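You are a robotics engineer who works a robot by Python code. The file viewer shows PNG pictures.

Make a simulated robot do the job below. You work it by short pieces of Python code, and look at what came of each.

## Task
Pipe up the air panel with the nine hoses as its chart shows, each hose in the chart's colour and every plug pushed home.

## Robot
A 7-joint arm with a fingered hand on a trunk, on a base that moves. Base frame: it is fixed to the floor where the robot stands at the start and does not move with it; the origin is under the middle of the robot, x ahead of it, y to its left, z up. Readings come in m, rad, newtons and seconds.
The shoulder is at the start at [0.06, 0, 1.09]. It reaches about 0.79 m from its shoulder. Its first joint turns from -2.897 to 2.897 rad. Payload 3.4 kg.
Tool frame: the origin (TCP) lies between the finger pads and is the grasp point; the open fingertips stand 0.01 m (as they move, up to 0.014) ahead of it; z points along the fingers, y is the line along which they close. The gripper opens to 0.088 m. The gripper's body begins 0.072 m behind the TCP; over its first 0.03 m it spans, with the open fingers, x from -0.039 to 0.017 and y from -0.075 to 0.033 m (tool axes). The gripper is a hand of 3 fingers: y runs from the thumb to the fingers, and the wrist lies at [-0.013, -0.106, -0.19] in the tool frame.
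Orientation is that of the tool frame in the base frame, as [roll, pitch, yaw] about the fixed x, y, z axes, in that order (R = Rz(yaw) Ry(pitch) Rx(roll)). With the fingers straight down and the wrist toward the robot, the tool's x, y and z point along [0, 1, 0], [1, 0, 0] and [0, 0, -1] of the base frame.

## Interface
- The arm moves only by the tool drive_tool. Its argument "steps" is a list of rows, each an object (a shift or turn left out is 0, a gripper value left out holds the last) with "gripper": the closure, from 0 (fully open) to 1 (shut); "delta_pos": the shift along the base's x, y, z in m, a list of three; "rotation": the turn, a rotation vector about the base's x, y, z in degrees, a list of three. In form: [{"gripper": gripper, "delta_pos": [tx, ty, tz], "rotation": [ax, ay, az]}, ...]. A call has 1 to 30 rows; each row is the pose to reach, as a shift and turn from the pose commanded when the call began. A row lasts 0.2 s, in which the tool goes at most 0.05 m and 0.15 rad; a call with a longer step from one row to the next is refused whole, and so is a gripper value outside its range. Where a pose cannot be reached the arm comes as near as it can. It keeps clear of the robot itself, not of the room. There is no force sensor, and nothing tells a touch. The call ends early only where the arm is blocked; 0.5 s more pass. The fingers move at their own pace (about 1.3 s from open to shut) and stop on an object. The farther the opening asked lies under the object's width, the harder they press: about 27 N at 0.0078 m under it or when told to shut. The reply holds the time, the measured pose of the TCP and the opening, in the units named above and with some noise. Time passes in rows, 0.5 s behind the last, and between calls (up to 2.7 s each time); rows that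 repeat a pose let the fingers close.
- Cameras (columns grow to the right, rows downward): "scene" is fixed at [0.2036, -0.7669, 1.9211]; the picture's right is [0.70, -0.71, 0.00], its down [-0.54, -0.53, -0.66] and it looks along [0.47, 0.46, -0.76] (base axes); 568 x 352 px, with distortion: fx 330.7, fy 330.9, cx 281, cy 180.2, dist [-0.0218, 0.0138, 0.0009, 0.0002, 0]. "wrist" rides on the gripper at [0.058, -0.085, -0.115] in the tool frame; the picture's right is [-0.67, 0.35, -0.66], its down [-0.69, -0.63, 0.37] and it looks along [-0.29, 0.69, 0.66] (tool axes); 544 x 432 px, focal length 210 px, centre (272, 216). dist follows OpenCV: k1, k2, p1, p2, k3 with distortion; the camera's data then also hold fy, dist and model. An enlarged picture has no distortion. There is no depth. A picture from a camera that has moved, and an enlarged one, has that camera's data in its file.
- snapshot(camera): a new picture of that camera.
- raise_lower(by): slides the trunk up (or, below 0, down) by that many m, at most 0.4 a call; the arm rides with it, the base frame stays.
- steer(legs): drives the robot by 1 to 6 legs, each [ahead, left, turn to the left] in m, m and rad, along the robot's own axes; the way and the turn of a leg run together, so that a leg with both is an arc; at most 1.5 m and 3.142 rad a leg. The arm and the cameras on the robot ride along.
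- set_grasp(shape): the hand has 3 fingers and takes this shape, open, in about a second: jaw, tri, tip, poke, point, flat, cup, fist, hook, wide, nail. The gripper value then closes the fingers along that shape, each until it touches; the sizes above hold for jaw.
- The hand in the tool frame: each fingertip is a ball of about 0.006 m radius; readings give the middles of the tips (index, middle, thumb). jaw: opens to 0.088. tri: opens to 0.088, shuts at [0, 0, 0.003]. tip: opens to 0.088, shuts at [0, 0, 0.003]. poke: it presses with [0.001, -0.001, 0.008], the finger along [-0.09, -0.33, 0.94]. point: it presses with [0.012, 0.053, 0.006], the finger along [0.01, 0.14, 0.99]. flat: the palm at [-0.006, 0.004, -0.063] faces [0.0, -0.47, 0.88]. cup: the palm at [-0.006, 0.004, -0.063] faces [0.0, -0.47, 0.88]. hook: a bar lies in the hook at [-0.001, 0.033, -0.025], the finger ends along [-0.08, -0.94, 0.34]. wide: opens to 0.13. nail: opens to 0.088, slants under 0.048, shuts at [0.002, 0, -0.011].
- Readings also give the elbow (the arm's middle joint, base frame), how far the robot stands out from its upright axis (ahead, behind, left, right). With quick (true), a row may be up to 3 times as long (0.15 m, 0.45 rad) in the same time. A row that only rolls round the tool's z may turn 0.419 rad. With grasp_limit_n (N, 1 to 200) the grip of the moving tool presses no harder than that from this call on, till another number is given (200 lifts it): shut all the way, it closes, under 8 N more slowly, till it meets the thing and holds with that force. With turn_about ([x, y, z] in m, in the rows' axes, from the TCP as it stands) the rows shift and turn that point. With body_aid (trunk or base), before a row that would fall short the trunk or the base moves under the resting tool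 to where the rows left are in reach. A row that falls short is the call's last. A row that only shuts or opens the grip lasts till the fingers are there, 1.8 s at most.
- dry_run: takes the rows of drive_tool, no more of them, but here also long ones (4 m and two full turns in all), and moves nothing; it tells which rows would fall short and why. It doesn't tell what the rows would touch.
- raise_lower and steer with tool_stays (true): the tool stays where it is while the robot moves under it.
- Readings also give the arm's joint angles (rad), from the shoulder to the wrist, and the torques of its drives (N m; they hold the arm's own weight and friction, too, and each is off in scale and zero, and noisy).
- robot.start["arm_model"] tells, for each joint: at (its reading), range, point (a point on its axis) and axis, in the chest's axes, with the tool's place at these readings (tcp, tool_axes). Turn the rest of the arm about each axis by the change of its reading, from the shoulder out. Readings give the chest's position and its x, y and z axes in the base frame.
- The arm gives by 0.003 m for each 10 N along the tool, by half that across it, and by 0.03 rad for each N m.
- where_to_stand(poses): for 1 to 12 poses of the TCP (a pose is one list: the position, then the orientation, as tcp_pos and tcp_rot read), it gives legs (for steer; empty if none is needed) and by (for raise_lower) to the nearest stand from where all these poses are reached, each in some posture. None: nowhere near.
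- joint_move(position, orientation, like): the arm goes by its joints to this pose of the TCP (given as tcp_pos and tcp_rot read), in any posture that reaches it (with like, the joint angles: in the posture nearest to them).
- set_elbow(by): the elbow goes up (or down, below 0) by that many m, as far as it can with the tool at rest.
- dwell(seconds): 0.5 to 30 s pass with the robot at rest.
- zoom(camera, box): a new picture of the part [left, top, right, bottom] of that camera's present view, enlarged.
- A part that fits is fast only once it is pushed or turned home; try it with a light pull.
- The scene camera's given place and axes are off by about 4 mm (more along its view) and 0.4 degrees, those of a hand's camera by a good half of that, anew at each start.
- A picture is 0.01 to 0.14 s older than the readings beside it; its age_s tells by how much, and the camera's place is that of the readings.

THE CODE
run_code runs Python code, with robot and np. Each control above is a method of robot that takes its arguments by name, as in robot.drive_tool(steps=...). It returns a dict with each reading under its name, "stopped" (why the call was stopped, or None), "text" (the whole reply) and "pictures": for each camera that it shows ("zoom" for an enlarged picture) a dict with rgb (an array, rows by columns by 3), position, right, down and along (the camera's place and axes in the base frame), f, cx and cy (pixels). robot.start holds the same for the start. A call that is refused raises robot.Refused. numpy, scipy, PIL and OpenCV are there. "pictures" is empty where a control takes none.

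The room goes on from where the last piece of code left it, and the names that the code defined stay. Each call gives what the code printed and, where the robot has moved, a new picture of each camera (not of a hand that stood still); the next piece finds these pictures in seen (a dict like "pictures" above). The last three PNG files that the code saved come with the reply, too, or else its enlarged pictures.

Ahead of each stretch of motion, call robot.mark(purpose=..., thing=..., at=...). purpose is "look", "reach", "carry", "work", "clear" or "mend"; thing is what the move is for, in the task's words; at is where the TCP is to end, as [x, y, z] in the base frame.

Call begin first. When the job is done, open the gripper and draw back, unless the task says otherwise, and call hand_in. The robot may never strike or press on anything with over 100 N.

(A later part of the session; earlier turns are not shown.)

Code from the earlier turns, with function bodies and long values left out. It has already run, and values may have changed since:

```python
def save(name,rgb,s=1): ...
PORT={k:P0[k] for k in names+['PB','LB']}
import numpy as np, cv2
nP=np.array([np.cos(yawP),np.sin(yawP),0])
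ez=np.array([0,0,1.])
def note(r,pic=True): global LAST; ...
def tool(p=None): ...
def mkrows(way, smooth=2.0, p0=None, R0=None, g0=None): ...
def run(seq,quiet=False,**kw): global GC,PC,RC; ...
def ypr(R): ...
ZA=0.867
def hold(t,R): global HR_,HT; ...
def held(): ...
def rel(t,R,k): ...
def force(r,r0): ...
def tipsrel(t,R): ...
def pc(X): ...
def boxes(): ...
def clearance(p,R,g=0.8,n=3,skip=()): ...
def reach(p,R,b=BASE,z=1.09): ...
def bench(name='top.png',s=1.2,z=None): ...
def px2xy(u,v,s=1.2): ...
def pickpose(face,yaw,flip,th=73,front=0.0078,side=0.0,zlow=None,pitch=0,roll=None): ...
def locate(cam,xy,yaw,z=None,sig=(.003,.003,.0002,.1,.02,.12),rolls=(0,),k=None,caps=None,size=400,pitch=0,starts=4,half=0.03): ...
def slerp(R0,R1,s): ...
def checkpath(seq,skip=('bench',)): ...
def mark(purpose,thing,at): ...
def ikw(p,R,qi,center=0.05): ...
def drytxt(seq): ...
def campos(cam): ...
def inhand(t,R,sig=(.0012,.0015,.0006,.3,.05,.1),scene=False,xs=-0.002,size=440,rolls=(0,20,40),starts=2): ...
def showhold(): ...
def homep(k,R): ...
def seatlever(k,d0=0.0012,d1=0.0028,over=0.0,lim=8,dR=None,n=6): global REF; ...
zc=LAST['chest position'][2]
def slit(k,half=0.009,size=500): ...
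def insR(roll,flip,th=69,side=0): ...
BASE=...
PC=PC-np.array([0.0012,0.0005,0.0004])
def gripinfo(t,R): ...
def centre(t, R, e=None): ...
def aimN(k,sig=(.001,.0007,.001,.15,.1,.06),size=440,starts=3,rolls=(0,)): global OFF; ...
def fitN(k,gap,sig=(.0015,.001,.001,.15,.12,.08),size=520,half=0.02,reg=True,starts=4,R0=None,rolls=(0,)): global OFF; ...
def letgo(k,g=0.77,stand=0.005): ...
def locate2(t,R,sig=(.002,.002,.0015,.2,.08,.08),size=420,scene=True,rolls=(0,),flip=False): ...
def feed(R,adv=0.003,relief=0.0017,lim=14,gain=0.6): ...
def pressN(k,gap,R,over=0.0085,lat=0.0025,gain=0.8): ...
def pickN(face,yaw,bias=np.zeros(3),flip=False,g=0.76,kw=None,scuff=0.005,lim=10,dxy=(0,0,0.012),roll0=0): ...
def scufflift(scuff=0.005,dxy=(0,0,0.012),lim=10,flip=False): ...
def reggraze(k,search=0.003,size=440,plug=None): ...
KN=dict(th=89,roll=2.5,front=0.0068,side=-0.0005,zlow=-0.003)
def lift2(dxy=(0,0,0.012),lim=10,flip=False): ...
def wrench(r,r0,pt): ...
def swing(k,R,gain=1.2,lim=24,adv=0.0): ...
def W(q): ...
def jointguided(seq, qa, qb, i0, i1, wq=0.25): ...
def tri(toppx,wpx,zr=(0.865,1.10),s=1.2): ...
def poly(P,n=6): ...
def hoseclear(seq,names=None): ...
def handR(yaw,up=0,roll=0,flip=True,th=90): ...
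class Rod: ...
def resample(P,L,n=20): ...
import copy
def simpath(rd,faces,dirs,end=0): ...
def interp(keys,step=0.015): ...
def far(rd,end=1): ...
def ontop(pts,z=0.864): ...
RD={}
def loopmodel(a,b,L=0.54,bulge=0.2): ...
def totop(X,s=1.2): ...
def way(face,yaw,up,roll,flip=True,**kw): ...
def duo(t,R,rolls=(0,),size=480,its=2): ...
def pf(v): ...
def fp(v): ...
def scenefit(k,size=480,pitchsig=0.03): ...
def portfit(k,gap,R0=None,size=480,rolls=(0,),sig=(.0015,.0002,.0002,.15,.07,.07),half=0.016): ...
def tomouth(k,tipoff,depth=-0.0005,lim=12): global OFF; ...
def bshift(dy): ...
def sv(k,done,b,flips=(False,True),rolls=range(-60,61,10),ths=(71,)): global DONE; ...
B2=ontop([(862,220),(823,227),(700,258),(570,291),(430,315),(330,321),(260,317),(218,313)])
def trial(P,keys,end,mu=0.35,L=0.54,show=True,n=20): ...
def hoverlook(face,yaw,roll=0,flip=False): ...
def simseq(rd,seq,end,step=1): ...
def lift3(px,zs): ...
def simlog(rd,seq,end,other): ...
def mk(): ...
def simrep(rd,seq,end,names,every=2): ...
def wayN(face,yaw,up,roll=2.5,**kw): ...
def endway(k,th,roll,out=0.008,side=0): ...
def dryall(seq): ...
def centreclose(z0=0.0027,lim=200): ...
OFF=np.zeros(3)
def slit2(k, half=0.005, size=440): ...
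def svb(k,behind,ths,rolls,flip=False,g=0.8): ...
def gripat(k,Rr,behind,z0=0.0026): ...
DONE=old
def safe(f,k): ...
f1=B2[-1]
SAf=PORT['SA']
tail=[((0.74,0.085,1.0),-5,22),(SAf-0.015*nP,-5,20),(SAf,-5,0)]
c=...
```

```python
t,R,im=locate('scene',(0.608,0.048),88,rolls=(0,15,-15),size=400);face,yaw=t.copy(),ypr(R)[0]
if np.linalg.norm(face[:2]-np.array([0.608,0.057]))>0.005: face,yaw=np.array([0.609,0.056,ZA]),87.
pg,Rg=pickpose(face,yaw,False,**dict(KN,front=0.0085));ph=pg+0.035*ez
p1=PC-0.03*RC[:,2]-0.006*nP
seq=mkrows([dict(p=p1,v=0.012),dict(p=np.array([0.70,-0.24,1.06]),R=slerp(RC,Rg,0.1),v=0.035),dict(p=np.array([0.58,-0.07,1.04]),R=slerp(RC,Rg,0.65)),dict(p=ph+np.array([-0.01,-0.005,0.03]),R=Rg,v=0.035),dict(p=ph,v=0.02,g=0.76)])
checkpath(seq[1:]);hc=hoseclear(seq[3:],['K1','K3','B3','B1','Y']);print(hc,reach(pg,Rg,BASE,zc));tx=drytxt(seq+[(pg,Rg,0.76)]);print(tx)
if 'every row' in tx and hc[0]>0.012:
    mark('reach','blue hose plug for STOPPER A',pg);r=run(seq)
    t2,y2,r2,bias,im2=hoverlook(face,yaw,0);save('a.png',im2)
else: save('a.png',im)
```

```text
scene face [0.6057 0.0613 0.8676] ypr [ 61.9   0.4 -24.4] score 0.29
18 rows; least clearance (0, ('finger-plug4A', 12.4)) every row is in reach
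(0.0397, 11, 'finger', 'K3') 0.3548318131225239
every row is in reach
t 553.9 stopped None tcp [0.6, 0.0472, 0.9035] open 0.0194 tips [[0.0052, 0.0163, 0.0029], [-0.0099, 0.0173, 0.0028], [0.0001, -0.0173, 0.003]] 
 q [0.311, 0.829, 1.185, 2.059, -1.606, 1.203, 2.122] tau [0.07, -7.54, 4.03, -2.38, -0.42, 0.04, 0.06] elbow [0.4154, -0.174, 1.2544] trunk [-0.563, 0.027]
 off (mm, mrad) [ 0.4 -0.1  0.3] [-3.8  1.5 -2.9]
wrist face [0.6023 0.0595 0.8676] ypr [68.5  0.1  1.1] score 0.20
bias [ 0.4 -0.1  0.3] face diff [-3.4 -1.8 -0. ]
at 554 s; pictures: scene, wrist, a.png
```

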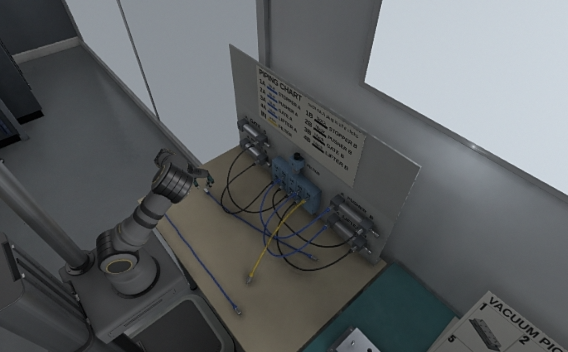

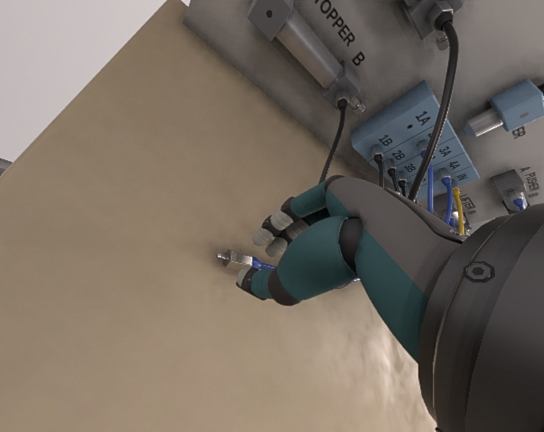

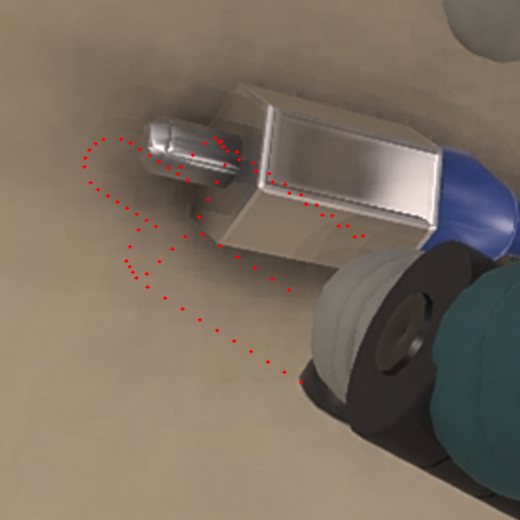

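```python
t2,y2,r2,bias,im2=hoverlook(np.array([0.6085,0.0565,ZA]),88,0);save('a.png',im2)
```

```text
wrist face [0.6075 0.0547 0.8676] ypr [88.7  0.3  1.1] score 0.51
bias [ 0.4 -0.1  0.3] face diff [-1.  -1.8  0. ]
at 554 s; pictures: a.png
```

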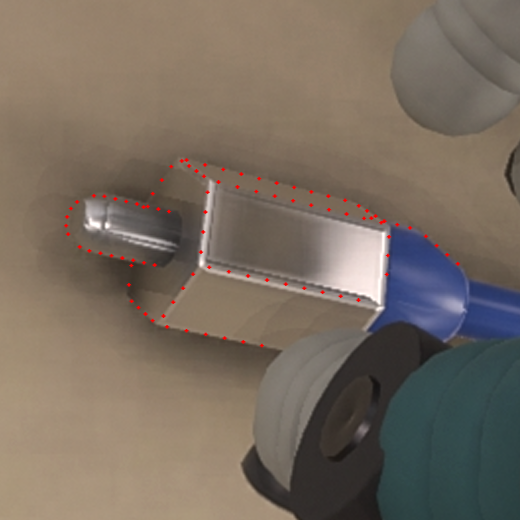

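```python
t,R,im0=pickN(t2,y2,bias=bias,kw=dict(KN,front=0.0085));t,s=centre(t,R,np.zeros(3));hold(t,R);tipsrel(t,R);gripinfo(t,R);save('a.png',im0);print(LAST['fingertips'])
```

```text
off (mm, mrad) [ 0.9 -0.4  1.7] [ 1.4 -2.1 -1.1]
open 0.0087
score 0.54 [0.6093 0.0548 0.8679] [90.7 -1.8 -3.8]
in hand: face [13.9 -0.2  2.6] pinch [-0.1  0.3  2.8] tilt 90.6 side -2.1
tips on plug [[-9.5, -12.2, -1.4], [-23.4, -11.0, -0.3], [-12.3, 11.1, 1.2]]
depth 2.8 flats off by -24
tips on plug [[-9.3, -11.8, -0.8], [-23.1, -10.6, 0.3], [-12.1, 11.5, 1.8]]
depth 3.4 flats off by -24
[[0.0049, 0.0124, 0.0036], [-0.009, 0.0116, 0.0027], [0.0012, -0.0109, 0.002]]
at 557 s; pictures: scene, wrist, a.png
```

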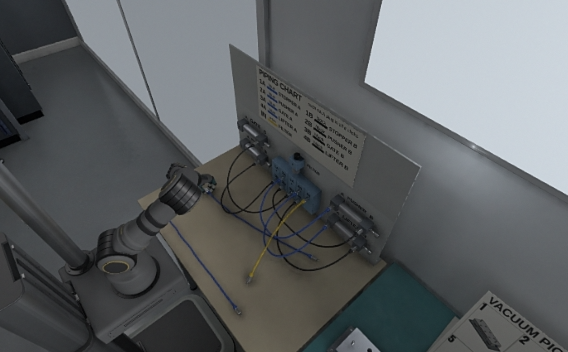

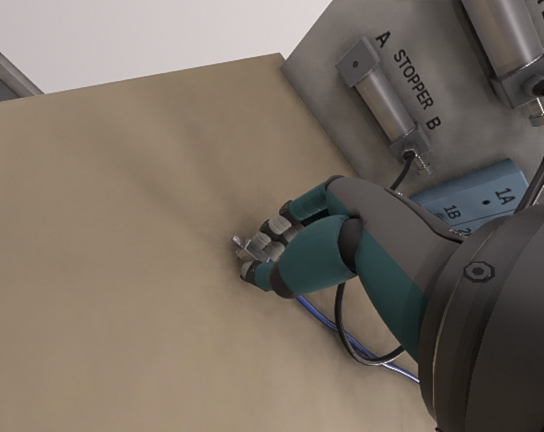

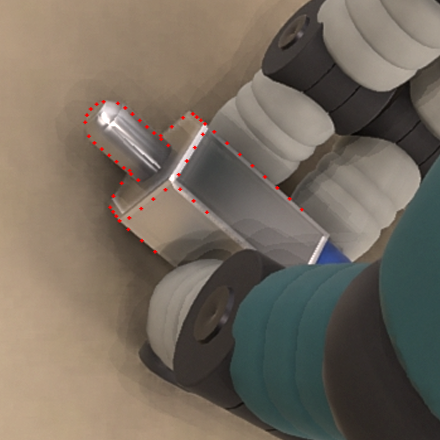

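```python
mark('carry','blue hose plug to STOPPER A',PORT['SA']-0.014*nP)
t,R,im=lift2(dxy=(-0.012,0.003,0.006));showhold();save('a.png',im)
```

```text
off (mm, mrad) [-0.3 -0.1 -1. ] [-3.   0.3 -2.3]
open 0.0084 [[0.005, 0.0116, 0.0036], [-0.009, 0.0111, 0.0025], [0.0012, -0.0109, 0.002]]
score 0.47 [0.5961 0.0574 0.8818] [87.7 -0.9 -6.1]
in hand: face [13.2 -0.3  2.9] pinch [-0.8 -0.5  3. ] tilt 90.1 side 0.8
tips on plug [[-7.6, -11.3, -0.1], [-21.6, -11.0, 1.1], [-11.7, 11.1, 2.5]]
depth 4.0 flats off by -21
in hand: face [12.8  0.4  4. ] pinch [-1.2  0.3  4. ] tilt 90.1 side 0.8
at 559 s; pictures: scene, wrist, a.png
```

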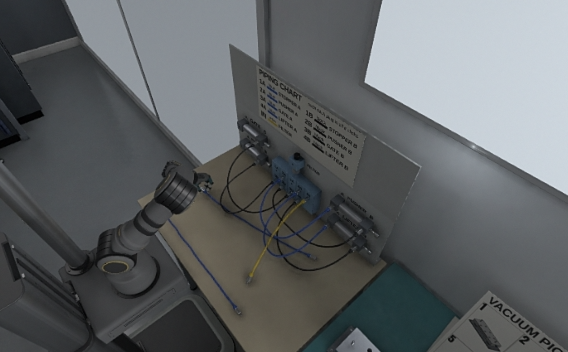

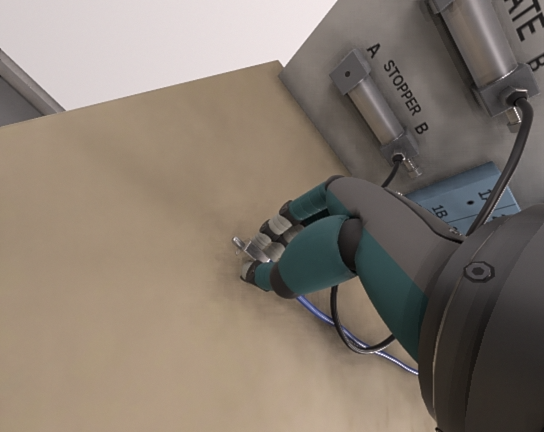

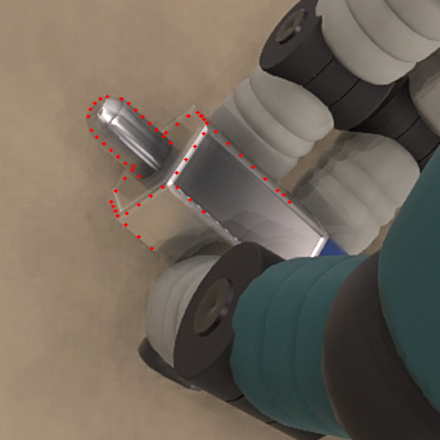

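```python
Wa=[wayN((0.53,0.09,0.90),98,4,v=0.016),wayN((0.46,0.17,0.96),112,14,v=0.026),wayN((0.375,0.285,1.165),115,38,v=0.03)]
Wb=[wayN((0.56,0.23,1.11),55,32,15,v=0.036),wayN((0.70,0.12,1.02),8,24,38,v=0.034)]
sa=mkrows(Wa,2.0);sall=mkrows(Wa+Wb+endway('SA',72,50),2.0);print(len(sa),len(sall),dryall(sa),dryall(sall))
print(hoseclear(sall,['K1','K3']))
rd=simrep(Rod(resample(B2,0.546)[0],0.546,0.14,0.6,0.38),sall,1,['K1','K3','K4'],3)
q=np.array(LAST['joint angles']);o=[]
for p,Rr,g in sall[::4]: q,e=ikw(p,Rr,q,center=0.0);o.append(q.round(1).tolist())
print(o)
```

```text
at home [('finger-SA', 4.4), ('finger-Sbarrel', 5.9), ('thumb-SA', 8.8)] reach 0.552
20 40 every row is in reach every row is in reach
(0.0366, 39, 'flange', 'K3')
0 [0.593 0.059 0.883] ([0.687, -0.478, 0.867], -78) ['K1 +0.000', 'K4 -0.020']
3 [0.555 0.078 0.893] ([0.682, -0.453, 0.867], -75) ['K4 -0.019']
6 [0.512 0.111 0.915] ([0.669, -0.409, 0.867], -72) ['K4 -0.015']
9 [0.468 0.161 0.954] ([0.647, -0.343, 0.867], -70) ['K4 -0.013']
12 [0.435 0.204 1.021] ([0.622, -0.273, 0.867], -69) []
15 [0.405 0.245 1.093] ([0.592, -0.199, 0.867], -67) []
18 [0.385 0.28  1.157] ([0.56, -0.126, 0.867], -66) []
21 [0.455 0.263 1.142] ([0.56, -0.126, 0.867], -66) []
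24 [0.532 0.239 1.119] ([0.56, -0.126, 0.867], -66) []
27 [0.607 0.194 1.081] ([0.561, -0.127, 0.867], -65) []
30 [0.679 0.137 1.034] ([0.566, -0.128, 0.867], -48) []
33 [0.746 0.1   0.987] ([0.566, -0.128, 0.867], -43) []
36 [0.797 0.081 0.952] ([0.561, -0.133, 0.867], -56) []
39 [0.817 0.08  0.944] ([0.558, -0.135, 0.867], -62) []
[[0.5, 0.8, 1.2, 2.2, -1.8, 0.9, 1.8], [0.6, 0.8, 1.4, 2.4, -1.8, 0.8, 1.9], [0.6, 0.7, 1.6, 2.4, -1.7, 0.7, 1.8], [0.7, 0.7, 1.9, 2.4, -1.4, 0.7, 1.7], [0.6, 0.8, 2.1, 2.2, -1.2, 0.8, 1.7], [0.6, 0.7, 2.1, 2.1, -1.2, 0.8, 1.9], [0.5, 0.4, 1.8, 1.9, -1.1, 0.9, 2.2], [0.3, 0.5, 1.3, 1.8, -1.0, 0.9, 2.4], [0.2, 0.8, 1.1, 1.6, -1.0, 0.9, 2.5], [0.1, 1.1, 1.0, 1.2, -0.9, 1.0, 2.6]]
at 559 s; pictures: scene, wrist
```

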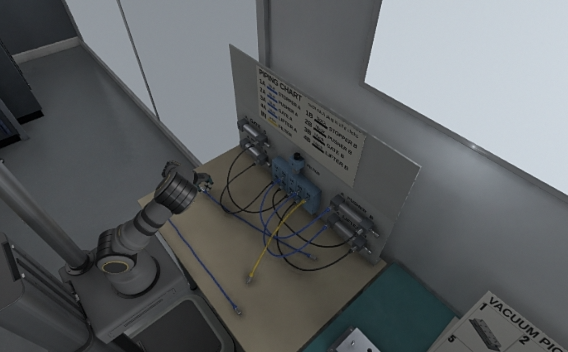

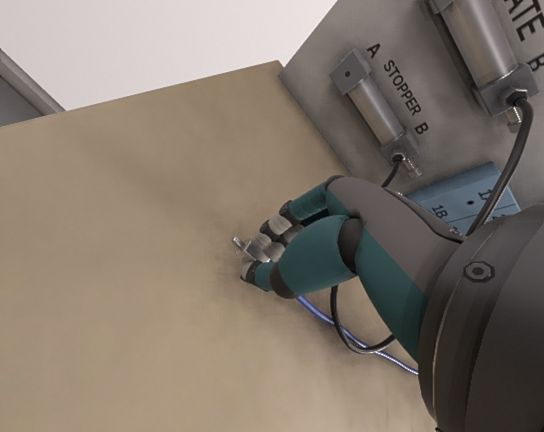

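```python
s1=mkrows([wayN((0.53,0.09,0.90),98,4,v=0.016),wayN((0.465,0.155,0.955),111,13,v=0.024)],1.6);print(dryall(s1))
r=run(s1,grasp_limit_n=16)
t,R=held();t,R,im=inhand(t,R,rolls=(0,-10,-20),size=440);t,s_=centre(t,R,np.zeros(3));hold(t,R);tipsrel(t,R);gripinfo(t,R);save('a.png',im[:,:440]);bench()
```

```text
every row is in reach
t 561.8 stopped None tcp [0.4713, 0.1407, 0.9558] open 0.0074 tips [[0.0063, 0.0112, 0.0043], [-0.0098, 0.0115, 0.0031], [0.0005, -0.0102, 0.0037]] 
 q [0.691, 0.789, 1.703, 2.457, -1.662, 0.764, 1.726] tau [0.53, -3.59, 4.3, -3.39, -0.21, -0.26, -0.01] elbow [0.3703, -0.224, 1.2752] trunk [-0.563, 0.027]
 off (mm, mrad) [-0.9 -0.5  0.3] [-3.7 -1.5  0.9]
score 0.60 [0.4643 0.1554 0.9559] [113.1 -16.2 -12.7]
in hand: face [13.7  0.9  3.6] pinch [-0.3  1.5  4.4] tilt 93.4 side -2.1
tips on plug [[-8.1, -10.5, -1.4], [-24.1, -10.3, 0.7], [-13.1, 11.1, 0.3]]
depth 3.6 flats off by -15
at 562 s; pictures: scene, wrist, a.png, top.png
```

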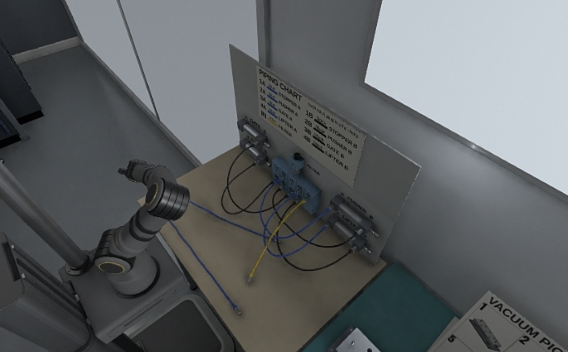

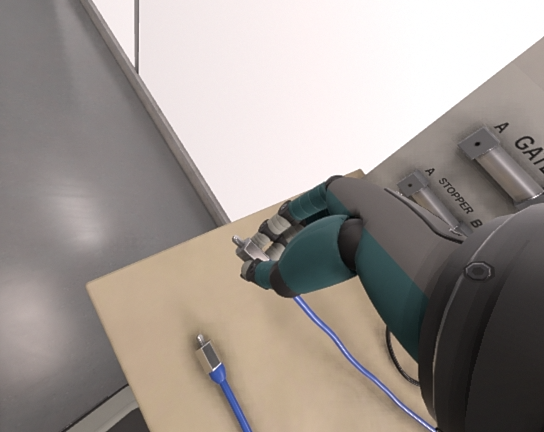

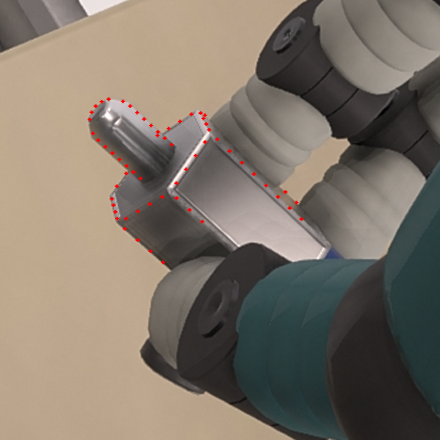

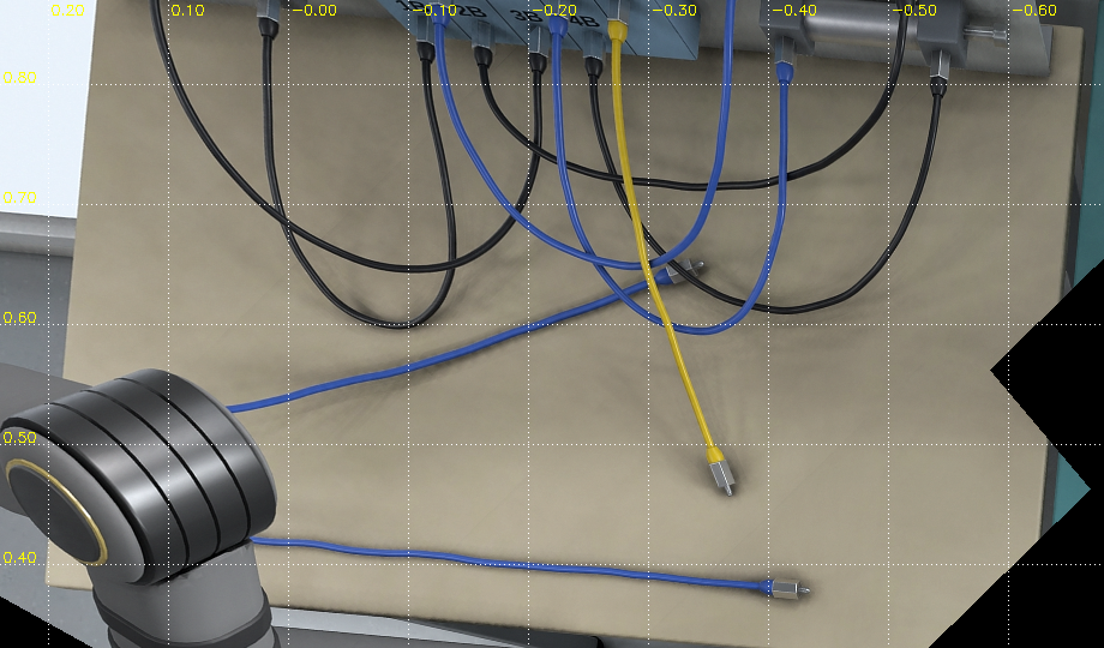

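```python
Wa=[wayN((0.37,0.245,1.205),115,42,v=0.028)]
sa=mkrows(Wa+[wayN((0.55,0.21,1.14),58,34,15,v=0.034)],2.0);sall=mkrows(Wa+[wayN((0.55,0.21,1.14),58,34,15,v=0.034),wayN((0.70,0.12,1.02),8,24,38,v=0.034)]+endway('SA',72,50),2.0);print(len(sa),len(sall),dryall(sall))
t,R=held();P=[np.r_[px2xy(695,266),ZA],np.r_[px2xy(660,279),0.866],np.r_[px2xy(420,365),0.864],(0.50,0.04,0.895),t-0.03*R[:,0],t]
rd0=Rod(resample(P,0.546)[0],0.546,0.14,0.6,0.38);rd0.clamp(1,t,R[:,0]);rd0.step(2)
rd=simrep(copy.deepcopy(rd0),sall,1,['K1','K3','K4'],4)
```

```text
at home [('finger-SA', 5.0), ('finger-Sbarrel', 6.9), ('thumb-SA', 9.8)] reach 0.552
19 32 every row is in reach
0 [0.462 0.158 0.963] ([0.648, -0.339, 0.867], -70) ['K4 -0.013']
4 [0.427 0.192 1.056] ([0.621, -0.267, 0.867], -68) []
8 [0.389 0.227 1.154] ([0.579, -0.173, 0.867], -65) []
12 [0.422 0.236 1.186] ([0.56, -0.132, 0.867], -65) []
16 [0.529 0.215 1.148] ([0.56, -0.133, 0.867], -65) []
20 [0.629 0.164 1.078] ([0.562, -0.134, 0.867], -60) []
24 [0.724 0.11  1.003] ([0.564, -0.135, 0.867], -46) []
28 [0.798 0.082 0.952] ([0.559, -0.139, 0.867], -58) []
31 [0.818 0.08  0.944] ([0.556, -0.141, 0.867], -64) []
at 562 s; pictures: scene, wrist
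```

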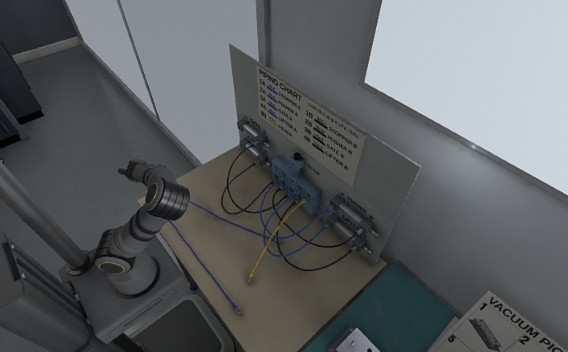

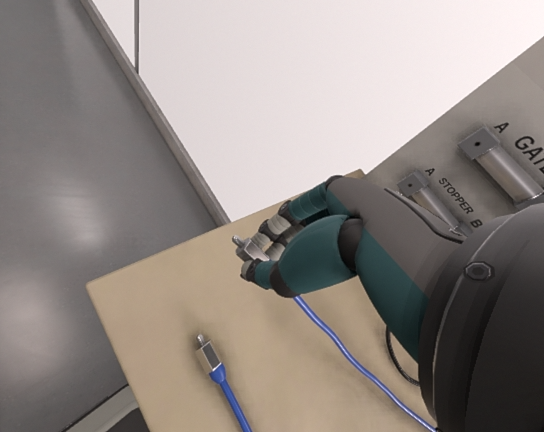

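```python
r=run(sall[:20],grasp_limit_n=18)
t,R=held();t,R,im=inhand(t,R,rolls=(0,-10,10),size=440);t,s_=centre(t,R,np.zeros(3));hold(t,R);tipsrel(t,R);gripinfo(t,R);save('a.png',im[:,:440]);bench()
seq=mkrows([wayN((0.71,0.115,1.015),6,24,40,v=0.034)]+endway('SA',72,50),2.0);checkpath(seq);print(hoseclear(seq,['K1','K3']))
```

```text
t 566.4 stopped None tcp [0.5959, 0.1681, 1.0893] open 0.0085 tips [[0.007, 0.0101, 0.0031], [-0.0091, 0.0102, 0.0034], [0.0012, -0.0108, 0.0019]] 
 q [0.531, 0.548, 1.614, 1.887, -1.114, 0.977, 2.34] tau [-0.14, -5.21, 3.52, -4.67, -0.33, -0.16, -0.02] elbow [0.3459, -0.1734, 1.3118] trunk [-0.563, 0.027]
 off (mm, mrad) [ 1.  -0.4 -2.6] [ 0.9 -3.3  4. ]
score 0.69 [0.6068 0.1773 1.0949] [ 36.5 -37.8   7.3]
in hand: face [14.7  0.9  2.4] pinch [0.7 1.  3.8] tilt 95.5 side -0.3
tips on plug [[-8.3, -8.5, -5.5], [-24.4, -9.1, -4.4], [-13.9, 9.5, 5.3]]
depth 2.6 flats off by -11
at home [('finger-SA', 5.7), ('finger-Sbarrel', 7.8), ('thumb-SA', 10.4)] reach 0.551
13 rows; least clearance (12, ('finger-SA', 21.1)) every row is in reach
(0.039, 12, 'flange', 'K3')
at 566 s; pictures: scene, wrist, a.png, top.png
```

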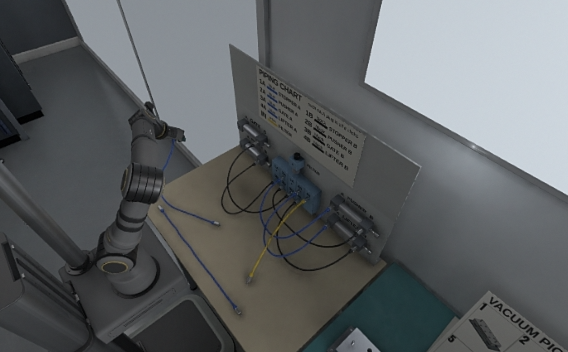

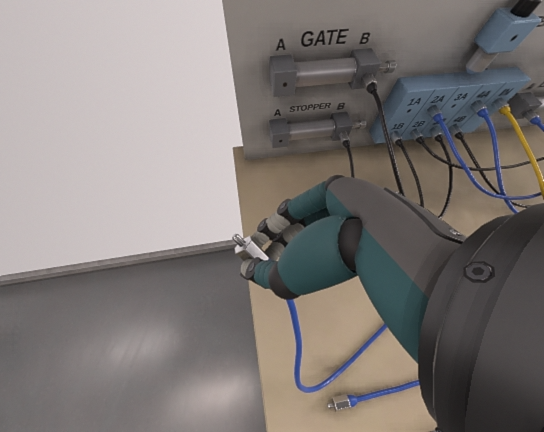

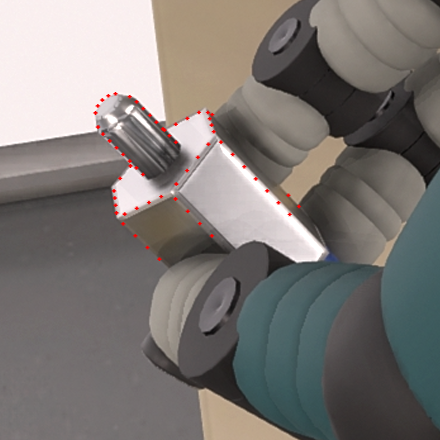

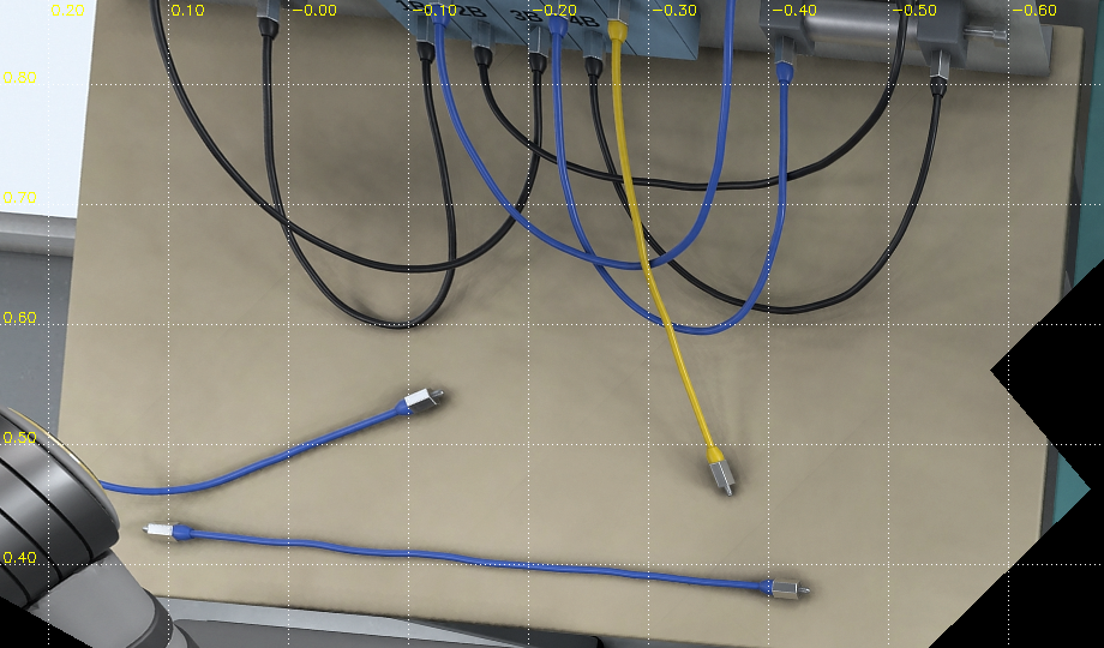

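```python
r=run(seq+[seq[-1]],grasp_limit_n=18);REF=LAST
t,R,im=aimN('SA',rolls=(0,-12,12));e=OFF.copy();e2,im2=reggraze('SA',size=440,plug=(t,R));save('a.png',np.hstack([im,im2]))
save('b.png',np.hstack([safe(slit2,k) for k in ('SB','GB')]))
```

```text
t 569.7 stopped None tcp [0.8036, 0.0822, 0.9416] open 0.0074 tips [[0.0031, 0.0108, 0.0028], [-0.0091, 0.0102, 0.0034], [-0.0003, -0.0102, 0.0034]] 
 q [0.119, 1.189, 1.077, 1.019, -1.011, 1.07, 2.548] tau [-0.48, -13.29, 4.66, -3.08, 0.05, -0.25, -0.03] elbow [0.4644, -0.146, 1.1742] trunk [-0.563, 0.027]
 off (mm, mrad) [ 1.1 -1.6 -0.7] [-1.1 -3.1 -1.4]
reg [('SA', 0.57)] res 0.0 hand shift (in,left,up) [-1.2  0.8  0.1]
score 0.63 roll 28 slide 0.0
in hand: face [14.2  0.1  0.2] pinch [0.4 0.4 2.4] tilt 99.0 side -1.0
tip to SA: in -9.6 left -2.4 up 0.9 | axis left -19.7 up 18.0 deg
tips on plug [[-11.6, -5.6, -8.9], [-23.7, -6.2, -7.4], [-14.7, 7.1, 7.9]]
depth 2.4 flats off by -5
SA rim 0.40 shift [-1.2  0.8  0.1]
at 570 s; pictures: scene, wrist, a.png, b.png
```

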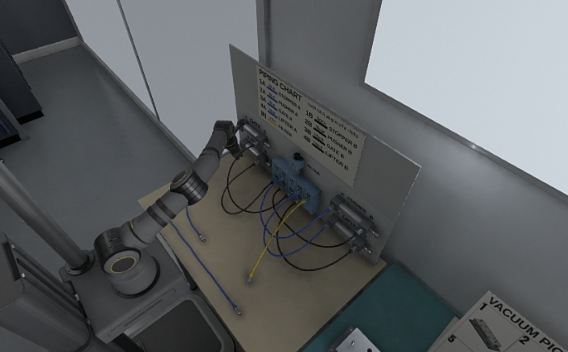

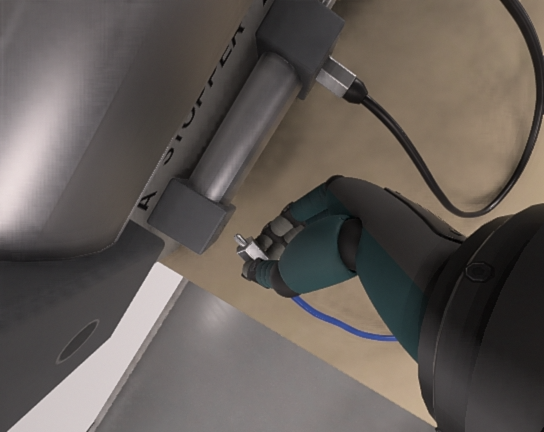

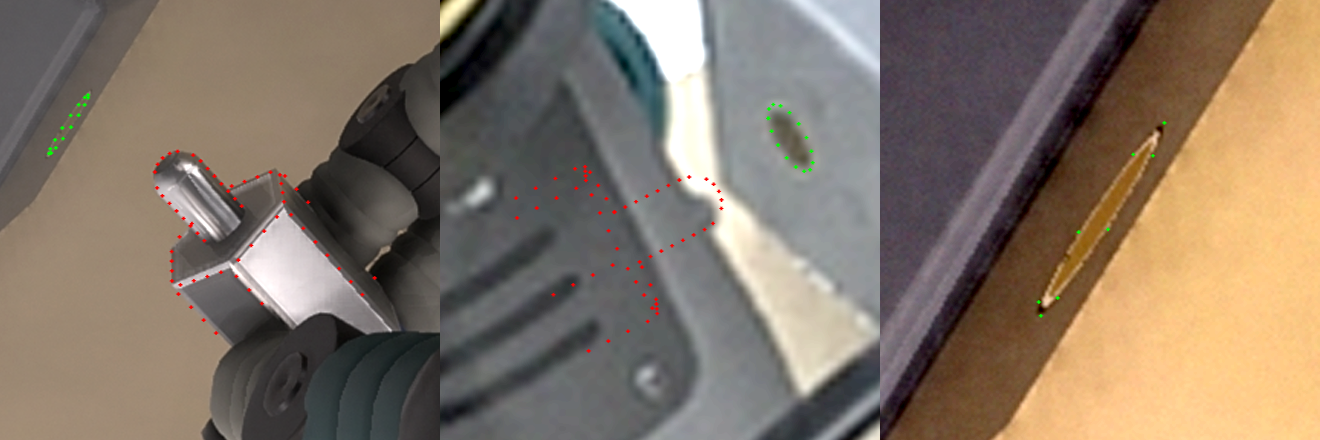

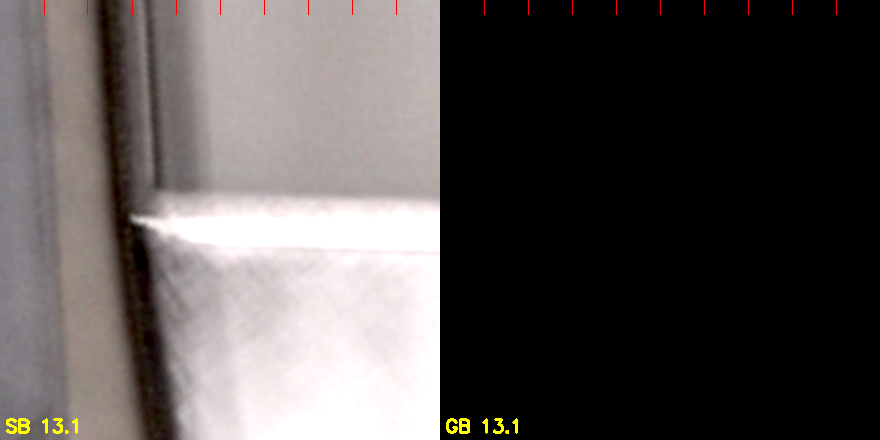

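```python
print(fp(campos('wrist')-PORT['GA'])*1e3)
Rf=RC;hp=homep('SA',Rf)
for d in (-0.02,-0.01,0,0.004): print(d,[x for x in clearance(hp+d*nP,Rf,0.85,8)])
print(clearance(tool()[0],RC,0.85,6))
print([ (b[0],) + tuple(np.round(np.array(x)*1e3).tolist() for x in b[1:]) for b in boxes() if b[0][0]=='G'],fp(PORT['GA']-PORT['3A']))
```

```text
[-13.1082 -41.1915  34.1931]
-0.02 [('finger-SA', 24.2), ('finger-Sbarrel', 26.9), ('thumb-SA', 29.4), ('cam-Gbarrel', 30.1), ('thumb-Sbarrel', 33.0), ('cam-GA', 34.6), ('cam-plate', 34.9), ('flange-hoseGB', 35.9)]
-0.01 [('finger-SA', 14.3), ('finger-Sbarrel', 16.9), ('thumb-SA', 19.5), ('thumb-Sbarrel', 23.2), ('cam-plate', 24.9), ('cam-Gbarrel', 29.1), ('flange-hoseGB', 32.3), ('cam-GA', 32.3)]
0 [('finger-SA', 4.7), ('finger-Sbarrel', 6.9), ('thumb-SA', 9.5), ('thumb-Sbarrel', 13.5), ('cam-plate', 14.9), ('thumb-GA', 27.7), ('palm-Sbarrel', 28.7), ('palm-Gbarrel', 29.0)]
0.004 [('finger-SA', 1.0), ('finger-Sbarrel', 2.9), ('thumb-SA', 5.6), ('thumb-Sbarrel', 9.8), ('cam-plate', 10.9), ('thumb-GA', 24.8), ('palm-Gbarrel', 25.2), ('palm-Sbarrel', 25.2)]
[('finger-SA', 19.8), ('finger-Sbarrel', 22.8), ('cam-Gbarrel', 23.3), ('thumb-SA', 25.3), ('cam-GA', 26.2), ('thumb-Sbarrel', 29.0)]
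[('GA', [0.0, 40.0], [303.0, 337.0], [1031.0, 1069.0]), ('GB', [0.0, 40.0], [183.0, 217.0], [1031.0, 1069.0]), ('Gbarrel', [3.0, 40.0], [200.0, 320.0], [1035.0, 1065.0]), ('Grod', [10.0, 26.0], [140.0, 200.0], [1042.0, 1058.0])] [0.     0.3196 0.0679]
at 570 s; pictures: none, as the robot has not moved
```

```python
OFF=(e+e2)/2
mark('work','blue plug into STOPPER A',PORT['SA']-0.013*nP)
r=seatlever('SA',d0=0.0018,d1=0.0022,over=3.0,lim=10,n=7);print(force(LAST,REF),LAST['fingertips'])
t,R,im=fitN('SA',0.0066,reg=False,rolls=(0,-10,10));save('a.png',np.hstack([im,slit('SA',0.012,520)]))
```

```text
t 571.9 stopped None tcp [0.8143, 0.0768, 0.9475] open 0.0075 tips [[0.0046, 0.0102, 0.003], [-0.0089, 0.0115, 0.003], [-0.0007, -0.0111, 0.0029]] 
 q [0.087, 1.21, 1.075, 0.92, -0.991, 1.11, 2.489] tau [1.29, -15.09, 4.21, -3.5, -0.29, -0.58, 0.03] elbow [0.4682, -0.1366, 1.1667] trunk [-0.563, 0.027]
 off (mm, mrad) [0.1 0.7 1.1] [ 0.4 -1.5  0.8]
[ 1.4 -1.7  1.9] [[0.0046, 0.0102, 0.003], [-0.0089, 0.0115, 0.003], [-0.0007, -0.0111, 0.0029]]
score 0.63 gap 7.6 roll 31 tip to SA: in 1.0 left -5.7 up 11.7 | axis left -17.9 up 24.0 deg
in hand: face [13.4 -1.6 -0.4] pinch [-0.2  0.   2.5] tilt 101.9 side -6.5
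tips on plug [[-10.6, -5.3, -9.4], [-23.9, -7.4, -7.5], [-13.3, 7.0, 8.6]]
depth 2.4 flats off by -8
cam standoff 2.1
at 572 s; pictures: scene, wrist, a.png
```

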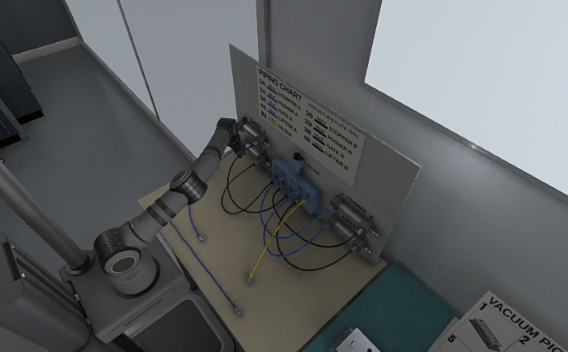

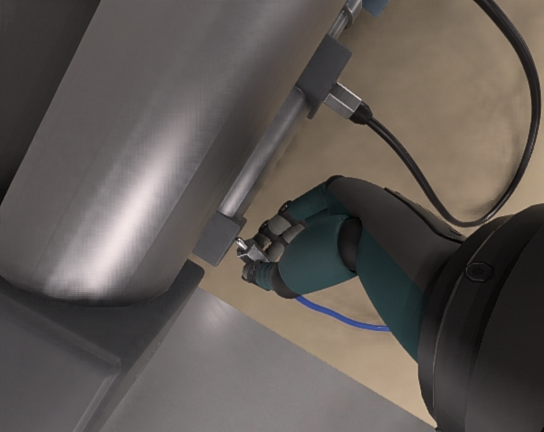

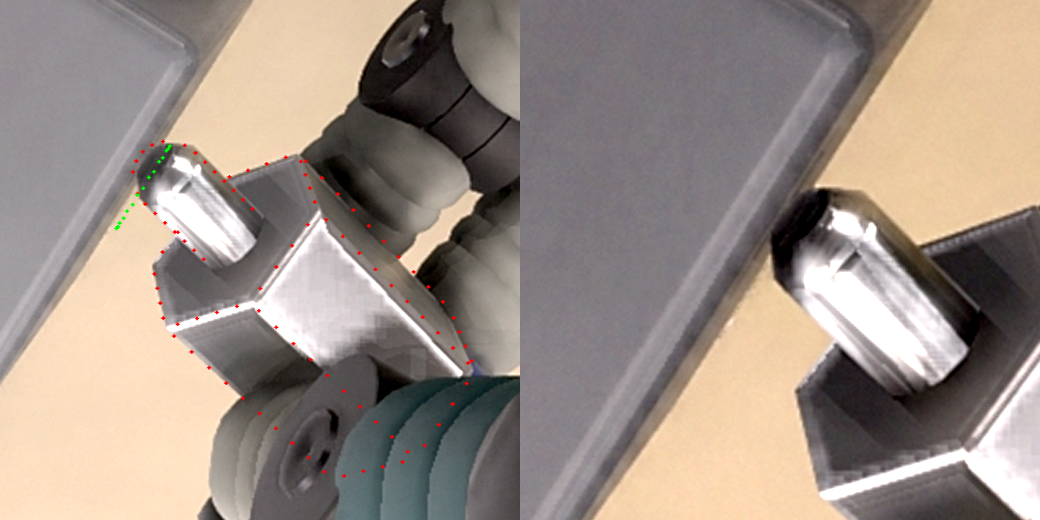

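```python
mark('mend','blue plug into STOPPER A',PORT['SA']-0.025*nP)
p0=PC.copy();d=pf(np.array([-6.0,4.2,-10.4])*1e-3)
r=run([(p0-0.003*nP+0.1*d,RC,1.0),(p0+0.6*d-0.002*nP,RC,1.0),(p0+d,RC,1.0),(p0+d,RC,1.0)],grasp_limit_n=16,quiet=True);REF=LAST
def reg2(ks,plug=None):
    A=[];b=[];ims=[]
    for k in ks:
        e,im=reggraze(k,size=440,plug=plug);d=PORT[k]-campos('wrist');L=np.linalg.norm(d);d/=L;w=1/(0.0002+0.002*L);Pm=np.eye(3)-np.outer(d,d);A.append(Pm*w);b.append(Pm@e*w);ims.append(im)
    A.append(np.eye(3)/0.0015);b.append(np.zeros(3));e=np.linalg.lstsq(np.vstack(A),np.concatenate(b),rcond=None)[0];print('hand shift',(fp(e)*1e3).round(1));return e,ims
t,R,im=aimN('SA',rolls=(0,));t0=t-OFF
e,ims=reg2(['SA','GA'],plug=(t,R));rel(t0+e,R,'SA');save('a.png',np.hstack([im[:,:440]]+ims))
```

```text
off (mm, mrad) [ 0.6 -1.  -0.4] [-1.6  1.1  0.6]
reg [('GA', 0.63)] res 0.0 hand shift (in,left,up) [-0.6  0.7  0.6]
score 0.62 roll 27 slide -0.3
in hand: face [14.6  1.4  0.6] pinch [0.9 0.6 2.9] tilt 99.6 side 3.3
tip to SA: in -3.2 left -4.7 up -3.8 | axis left -23.0 up 14.6 deg
tips on plug [[-10.4, -4.4, -9.7], [-24.1, -7.3, -7.4], [-14.5, 6.5, 8.6]]
depth 3.1 flats off by -3
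SA rim 0.45 shift [-0.1  1.3  0.4]
GA rim 0.45 shift [-0.5  0.8  1. ]
hand shift [-0.4  1.2  0.7]
tip to SA: in -2.9 left -4.2 up -3.7 | axis left -23.0 up 14.6 deg
at 573 s; pictures: scene, wrist, a.png
```

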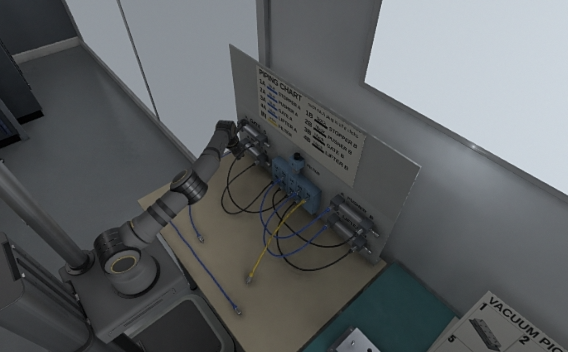

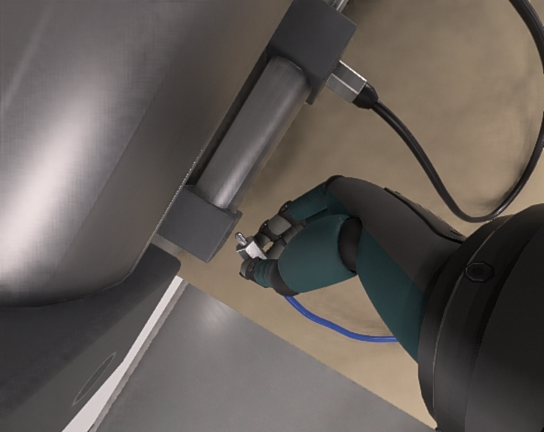

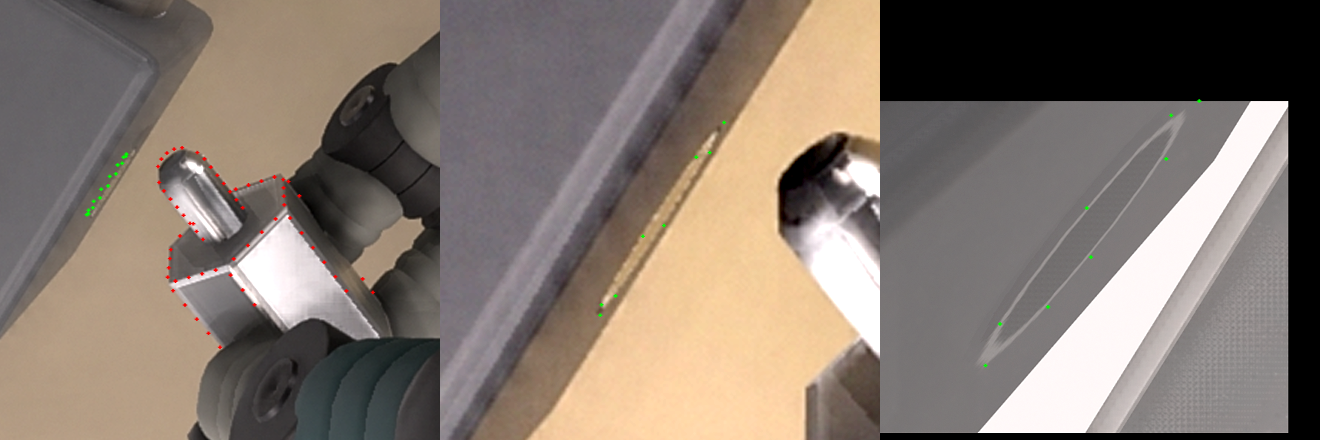

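```python
OFF=e.copy()
def ballerr(k,t,R): return fp(t+0.0075*R[:,0]-PORT[k])
b=ballerr('SA',t0+e,R);print(b*1e3);d=pf([0.0008,-b[1],-b[2]]);p0=PC.copy()
r=run([(p0+d*f,RC,1.0) for f in (0.6,1,1)],quiet=True)
t,R,im=aimN('SA',rolls=(0,));t0=t-OFF
e,ims=reg2(['SA','GA'],plug=(t,R));OFF=e.copy();print(ballerr('SA',t0+e,R)*1e3);save('a.png',np.hstack([im[:,:440]]+ims))
```

```text
[-5.1493 -3.2717 -4.3399]
 off (mm, mrad) [ 0.1 -1.4 -1.3] [-1.2 -1.1  1.2]
reg [('GA', 0.88)] res 0.1 hand shift (in,left,up) [-0.3  1.1  1.3]
score 0.65 roll 28 slide 0.1
in hand: face [14.7  0.5  0.1] pinch [1.  0.5 3. ] tilt 102.2 side 0.3
tip to SA: in -2.9 left -1.3 up 2.1 | axis left -22.8 up 18.7 deg
tips on plug [[-11.1, -4.5, -10.0], [-23.6, -7.5, -6.6], [-14.0, 6.4, 8.7]]
depth 3.2 flats off by -4
SA rim 0.41 shift [-0.1  1.7  0.4]
GA rim 0.51 shift [-0.3  1.3  1.3]
hand shift [-0.2  1.4  1.2]
[-4.9938 -0.06    1.1136]
at 574 s; pictures: scene, wrist, a.png
```

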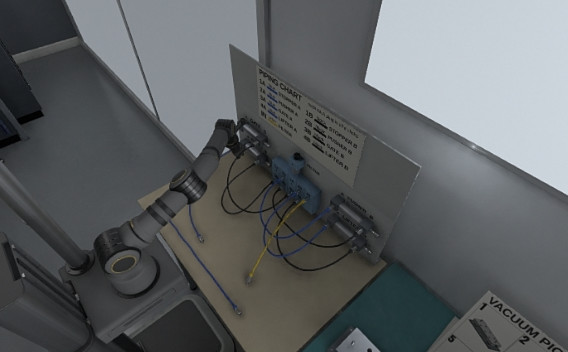

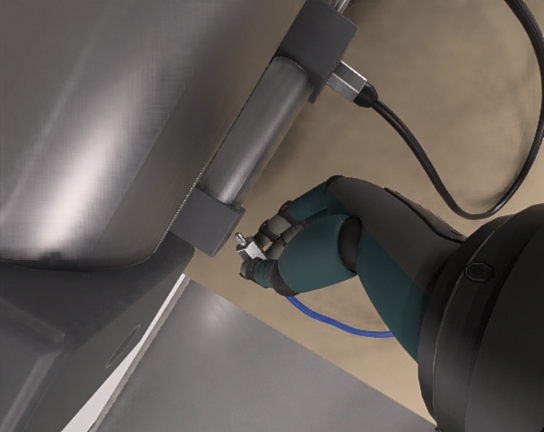

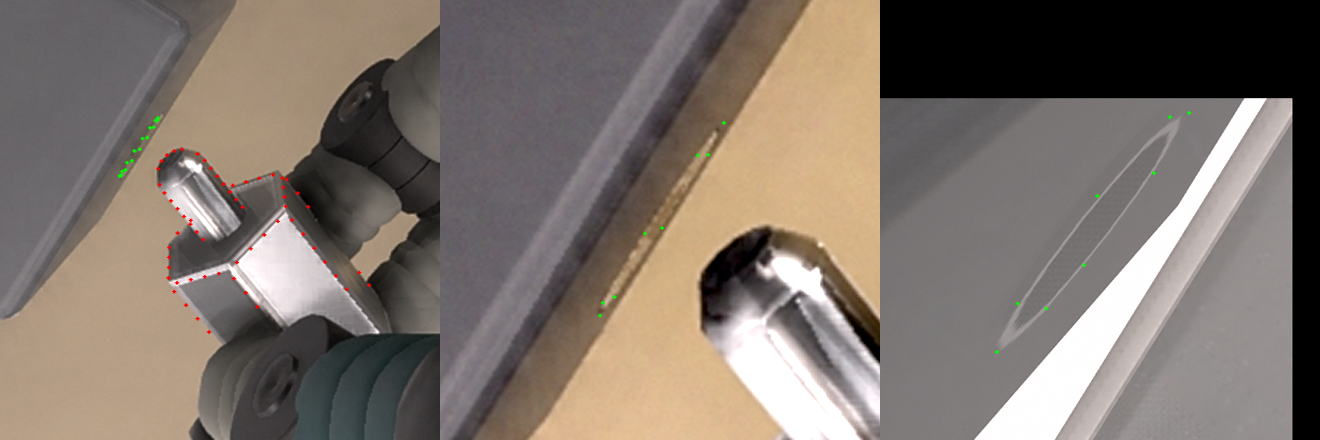

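```python
mark('work','blue plug into STOPPER A',PORT['SA']-0.013*nP)
p0=PC.copy();lat=pf([0,0.0003,-0.0016])
r=run([(p0+lat+x*nP,RC,1.0) for x in (0.0005,0.003,0.0058,0.0058)],grasp_limit_n=14,quiet=True);print(force(r,REF),r['fingertips'])
t,R,im=fitN('SA',0.008,reg=False,R0=R,size=520);save('a.png',np.hstack([im,slit('SA',0.012,520)]))
```

```text
off (mm, mrad) [-0.6 -0.1  0. ] [-1.2  1.  -0.1]
[1.7 0.8 0.1] [[0.0055, 0.0109, 0.0032], [-0.01, 0.0102, 0.0029], [-0.0004, -0.0097, 0.0033]]
score 0.65 gap 7.2 roll 28 tip to SA: in 1.5 left -0.7 up -0.2 | axis left -22.6 up 17.8 deg
in hand: face [13.6  0.8  0.2] pinch [-0.1  0.7  3. ] tilt 101.5 side 0.7
tips on plug [[-8.4, -5.0, -9.0], [-23.6, -7.4, -6.6], [-14.5, 6.3, 8.2]]
depth 3.0 flats off by -4
cam standoff 1.9
at 575 s; pictures: scene, wrist, a.png
```

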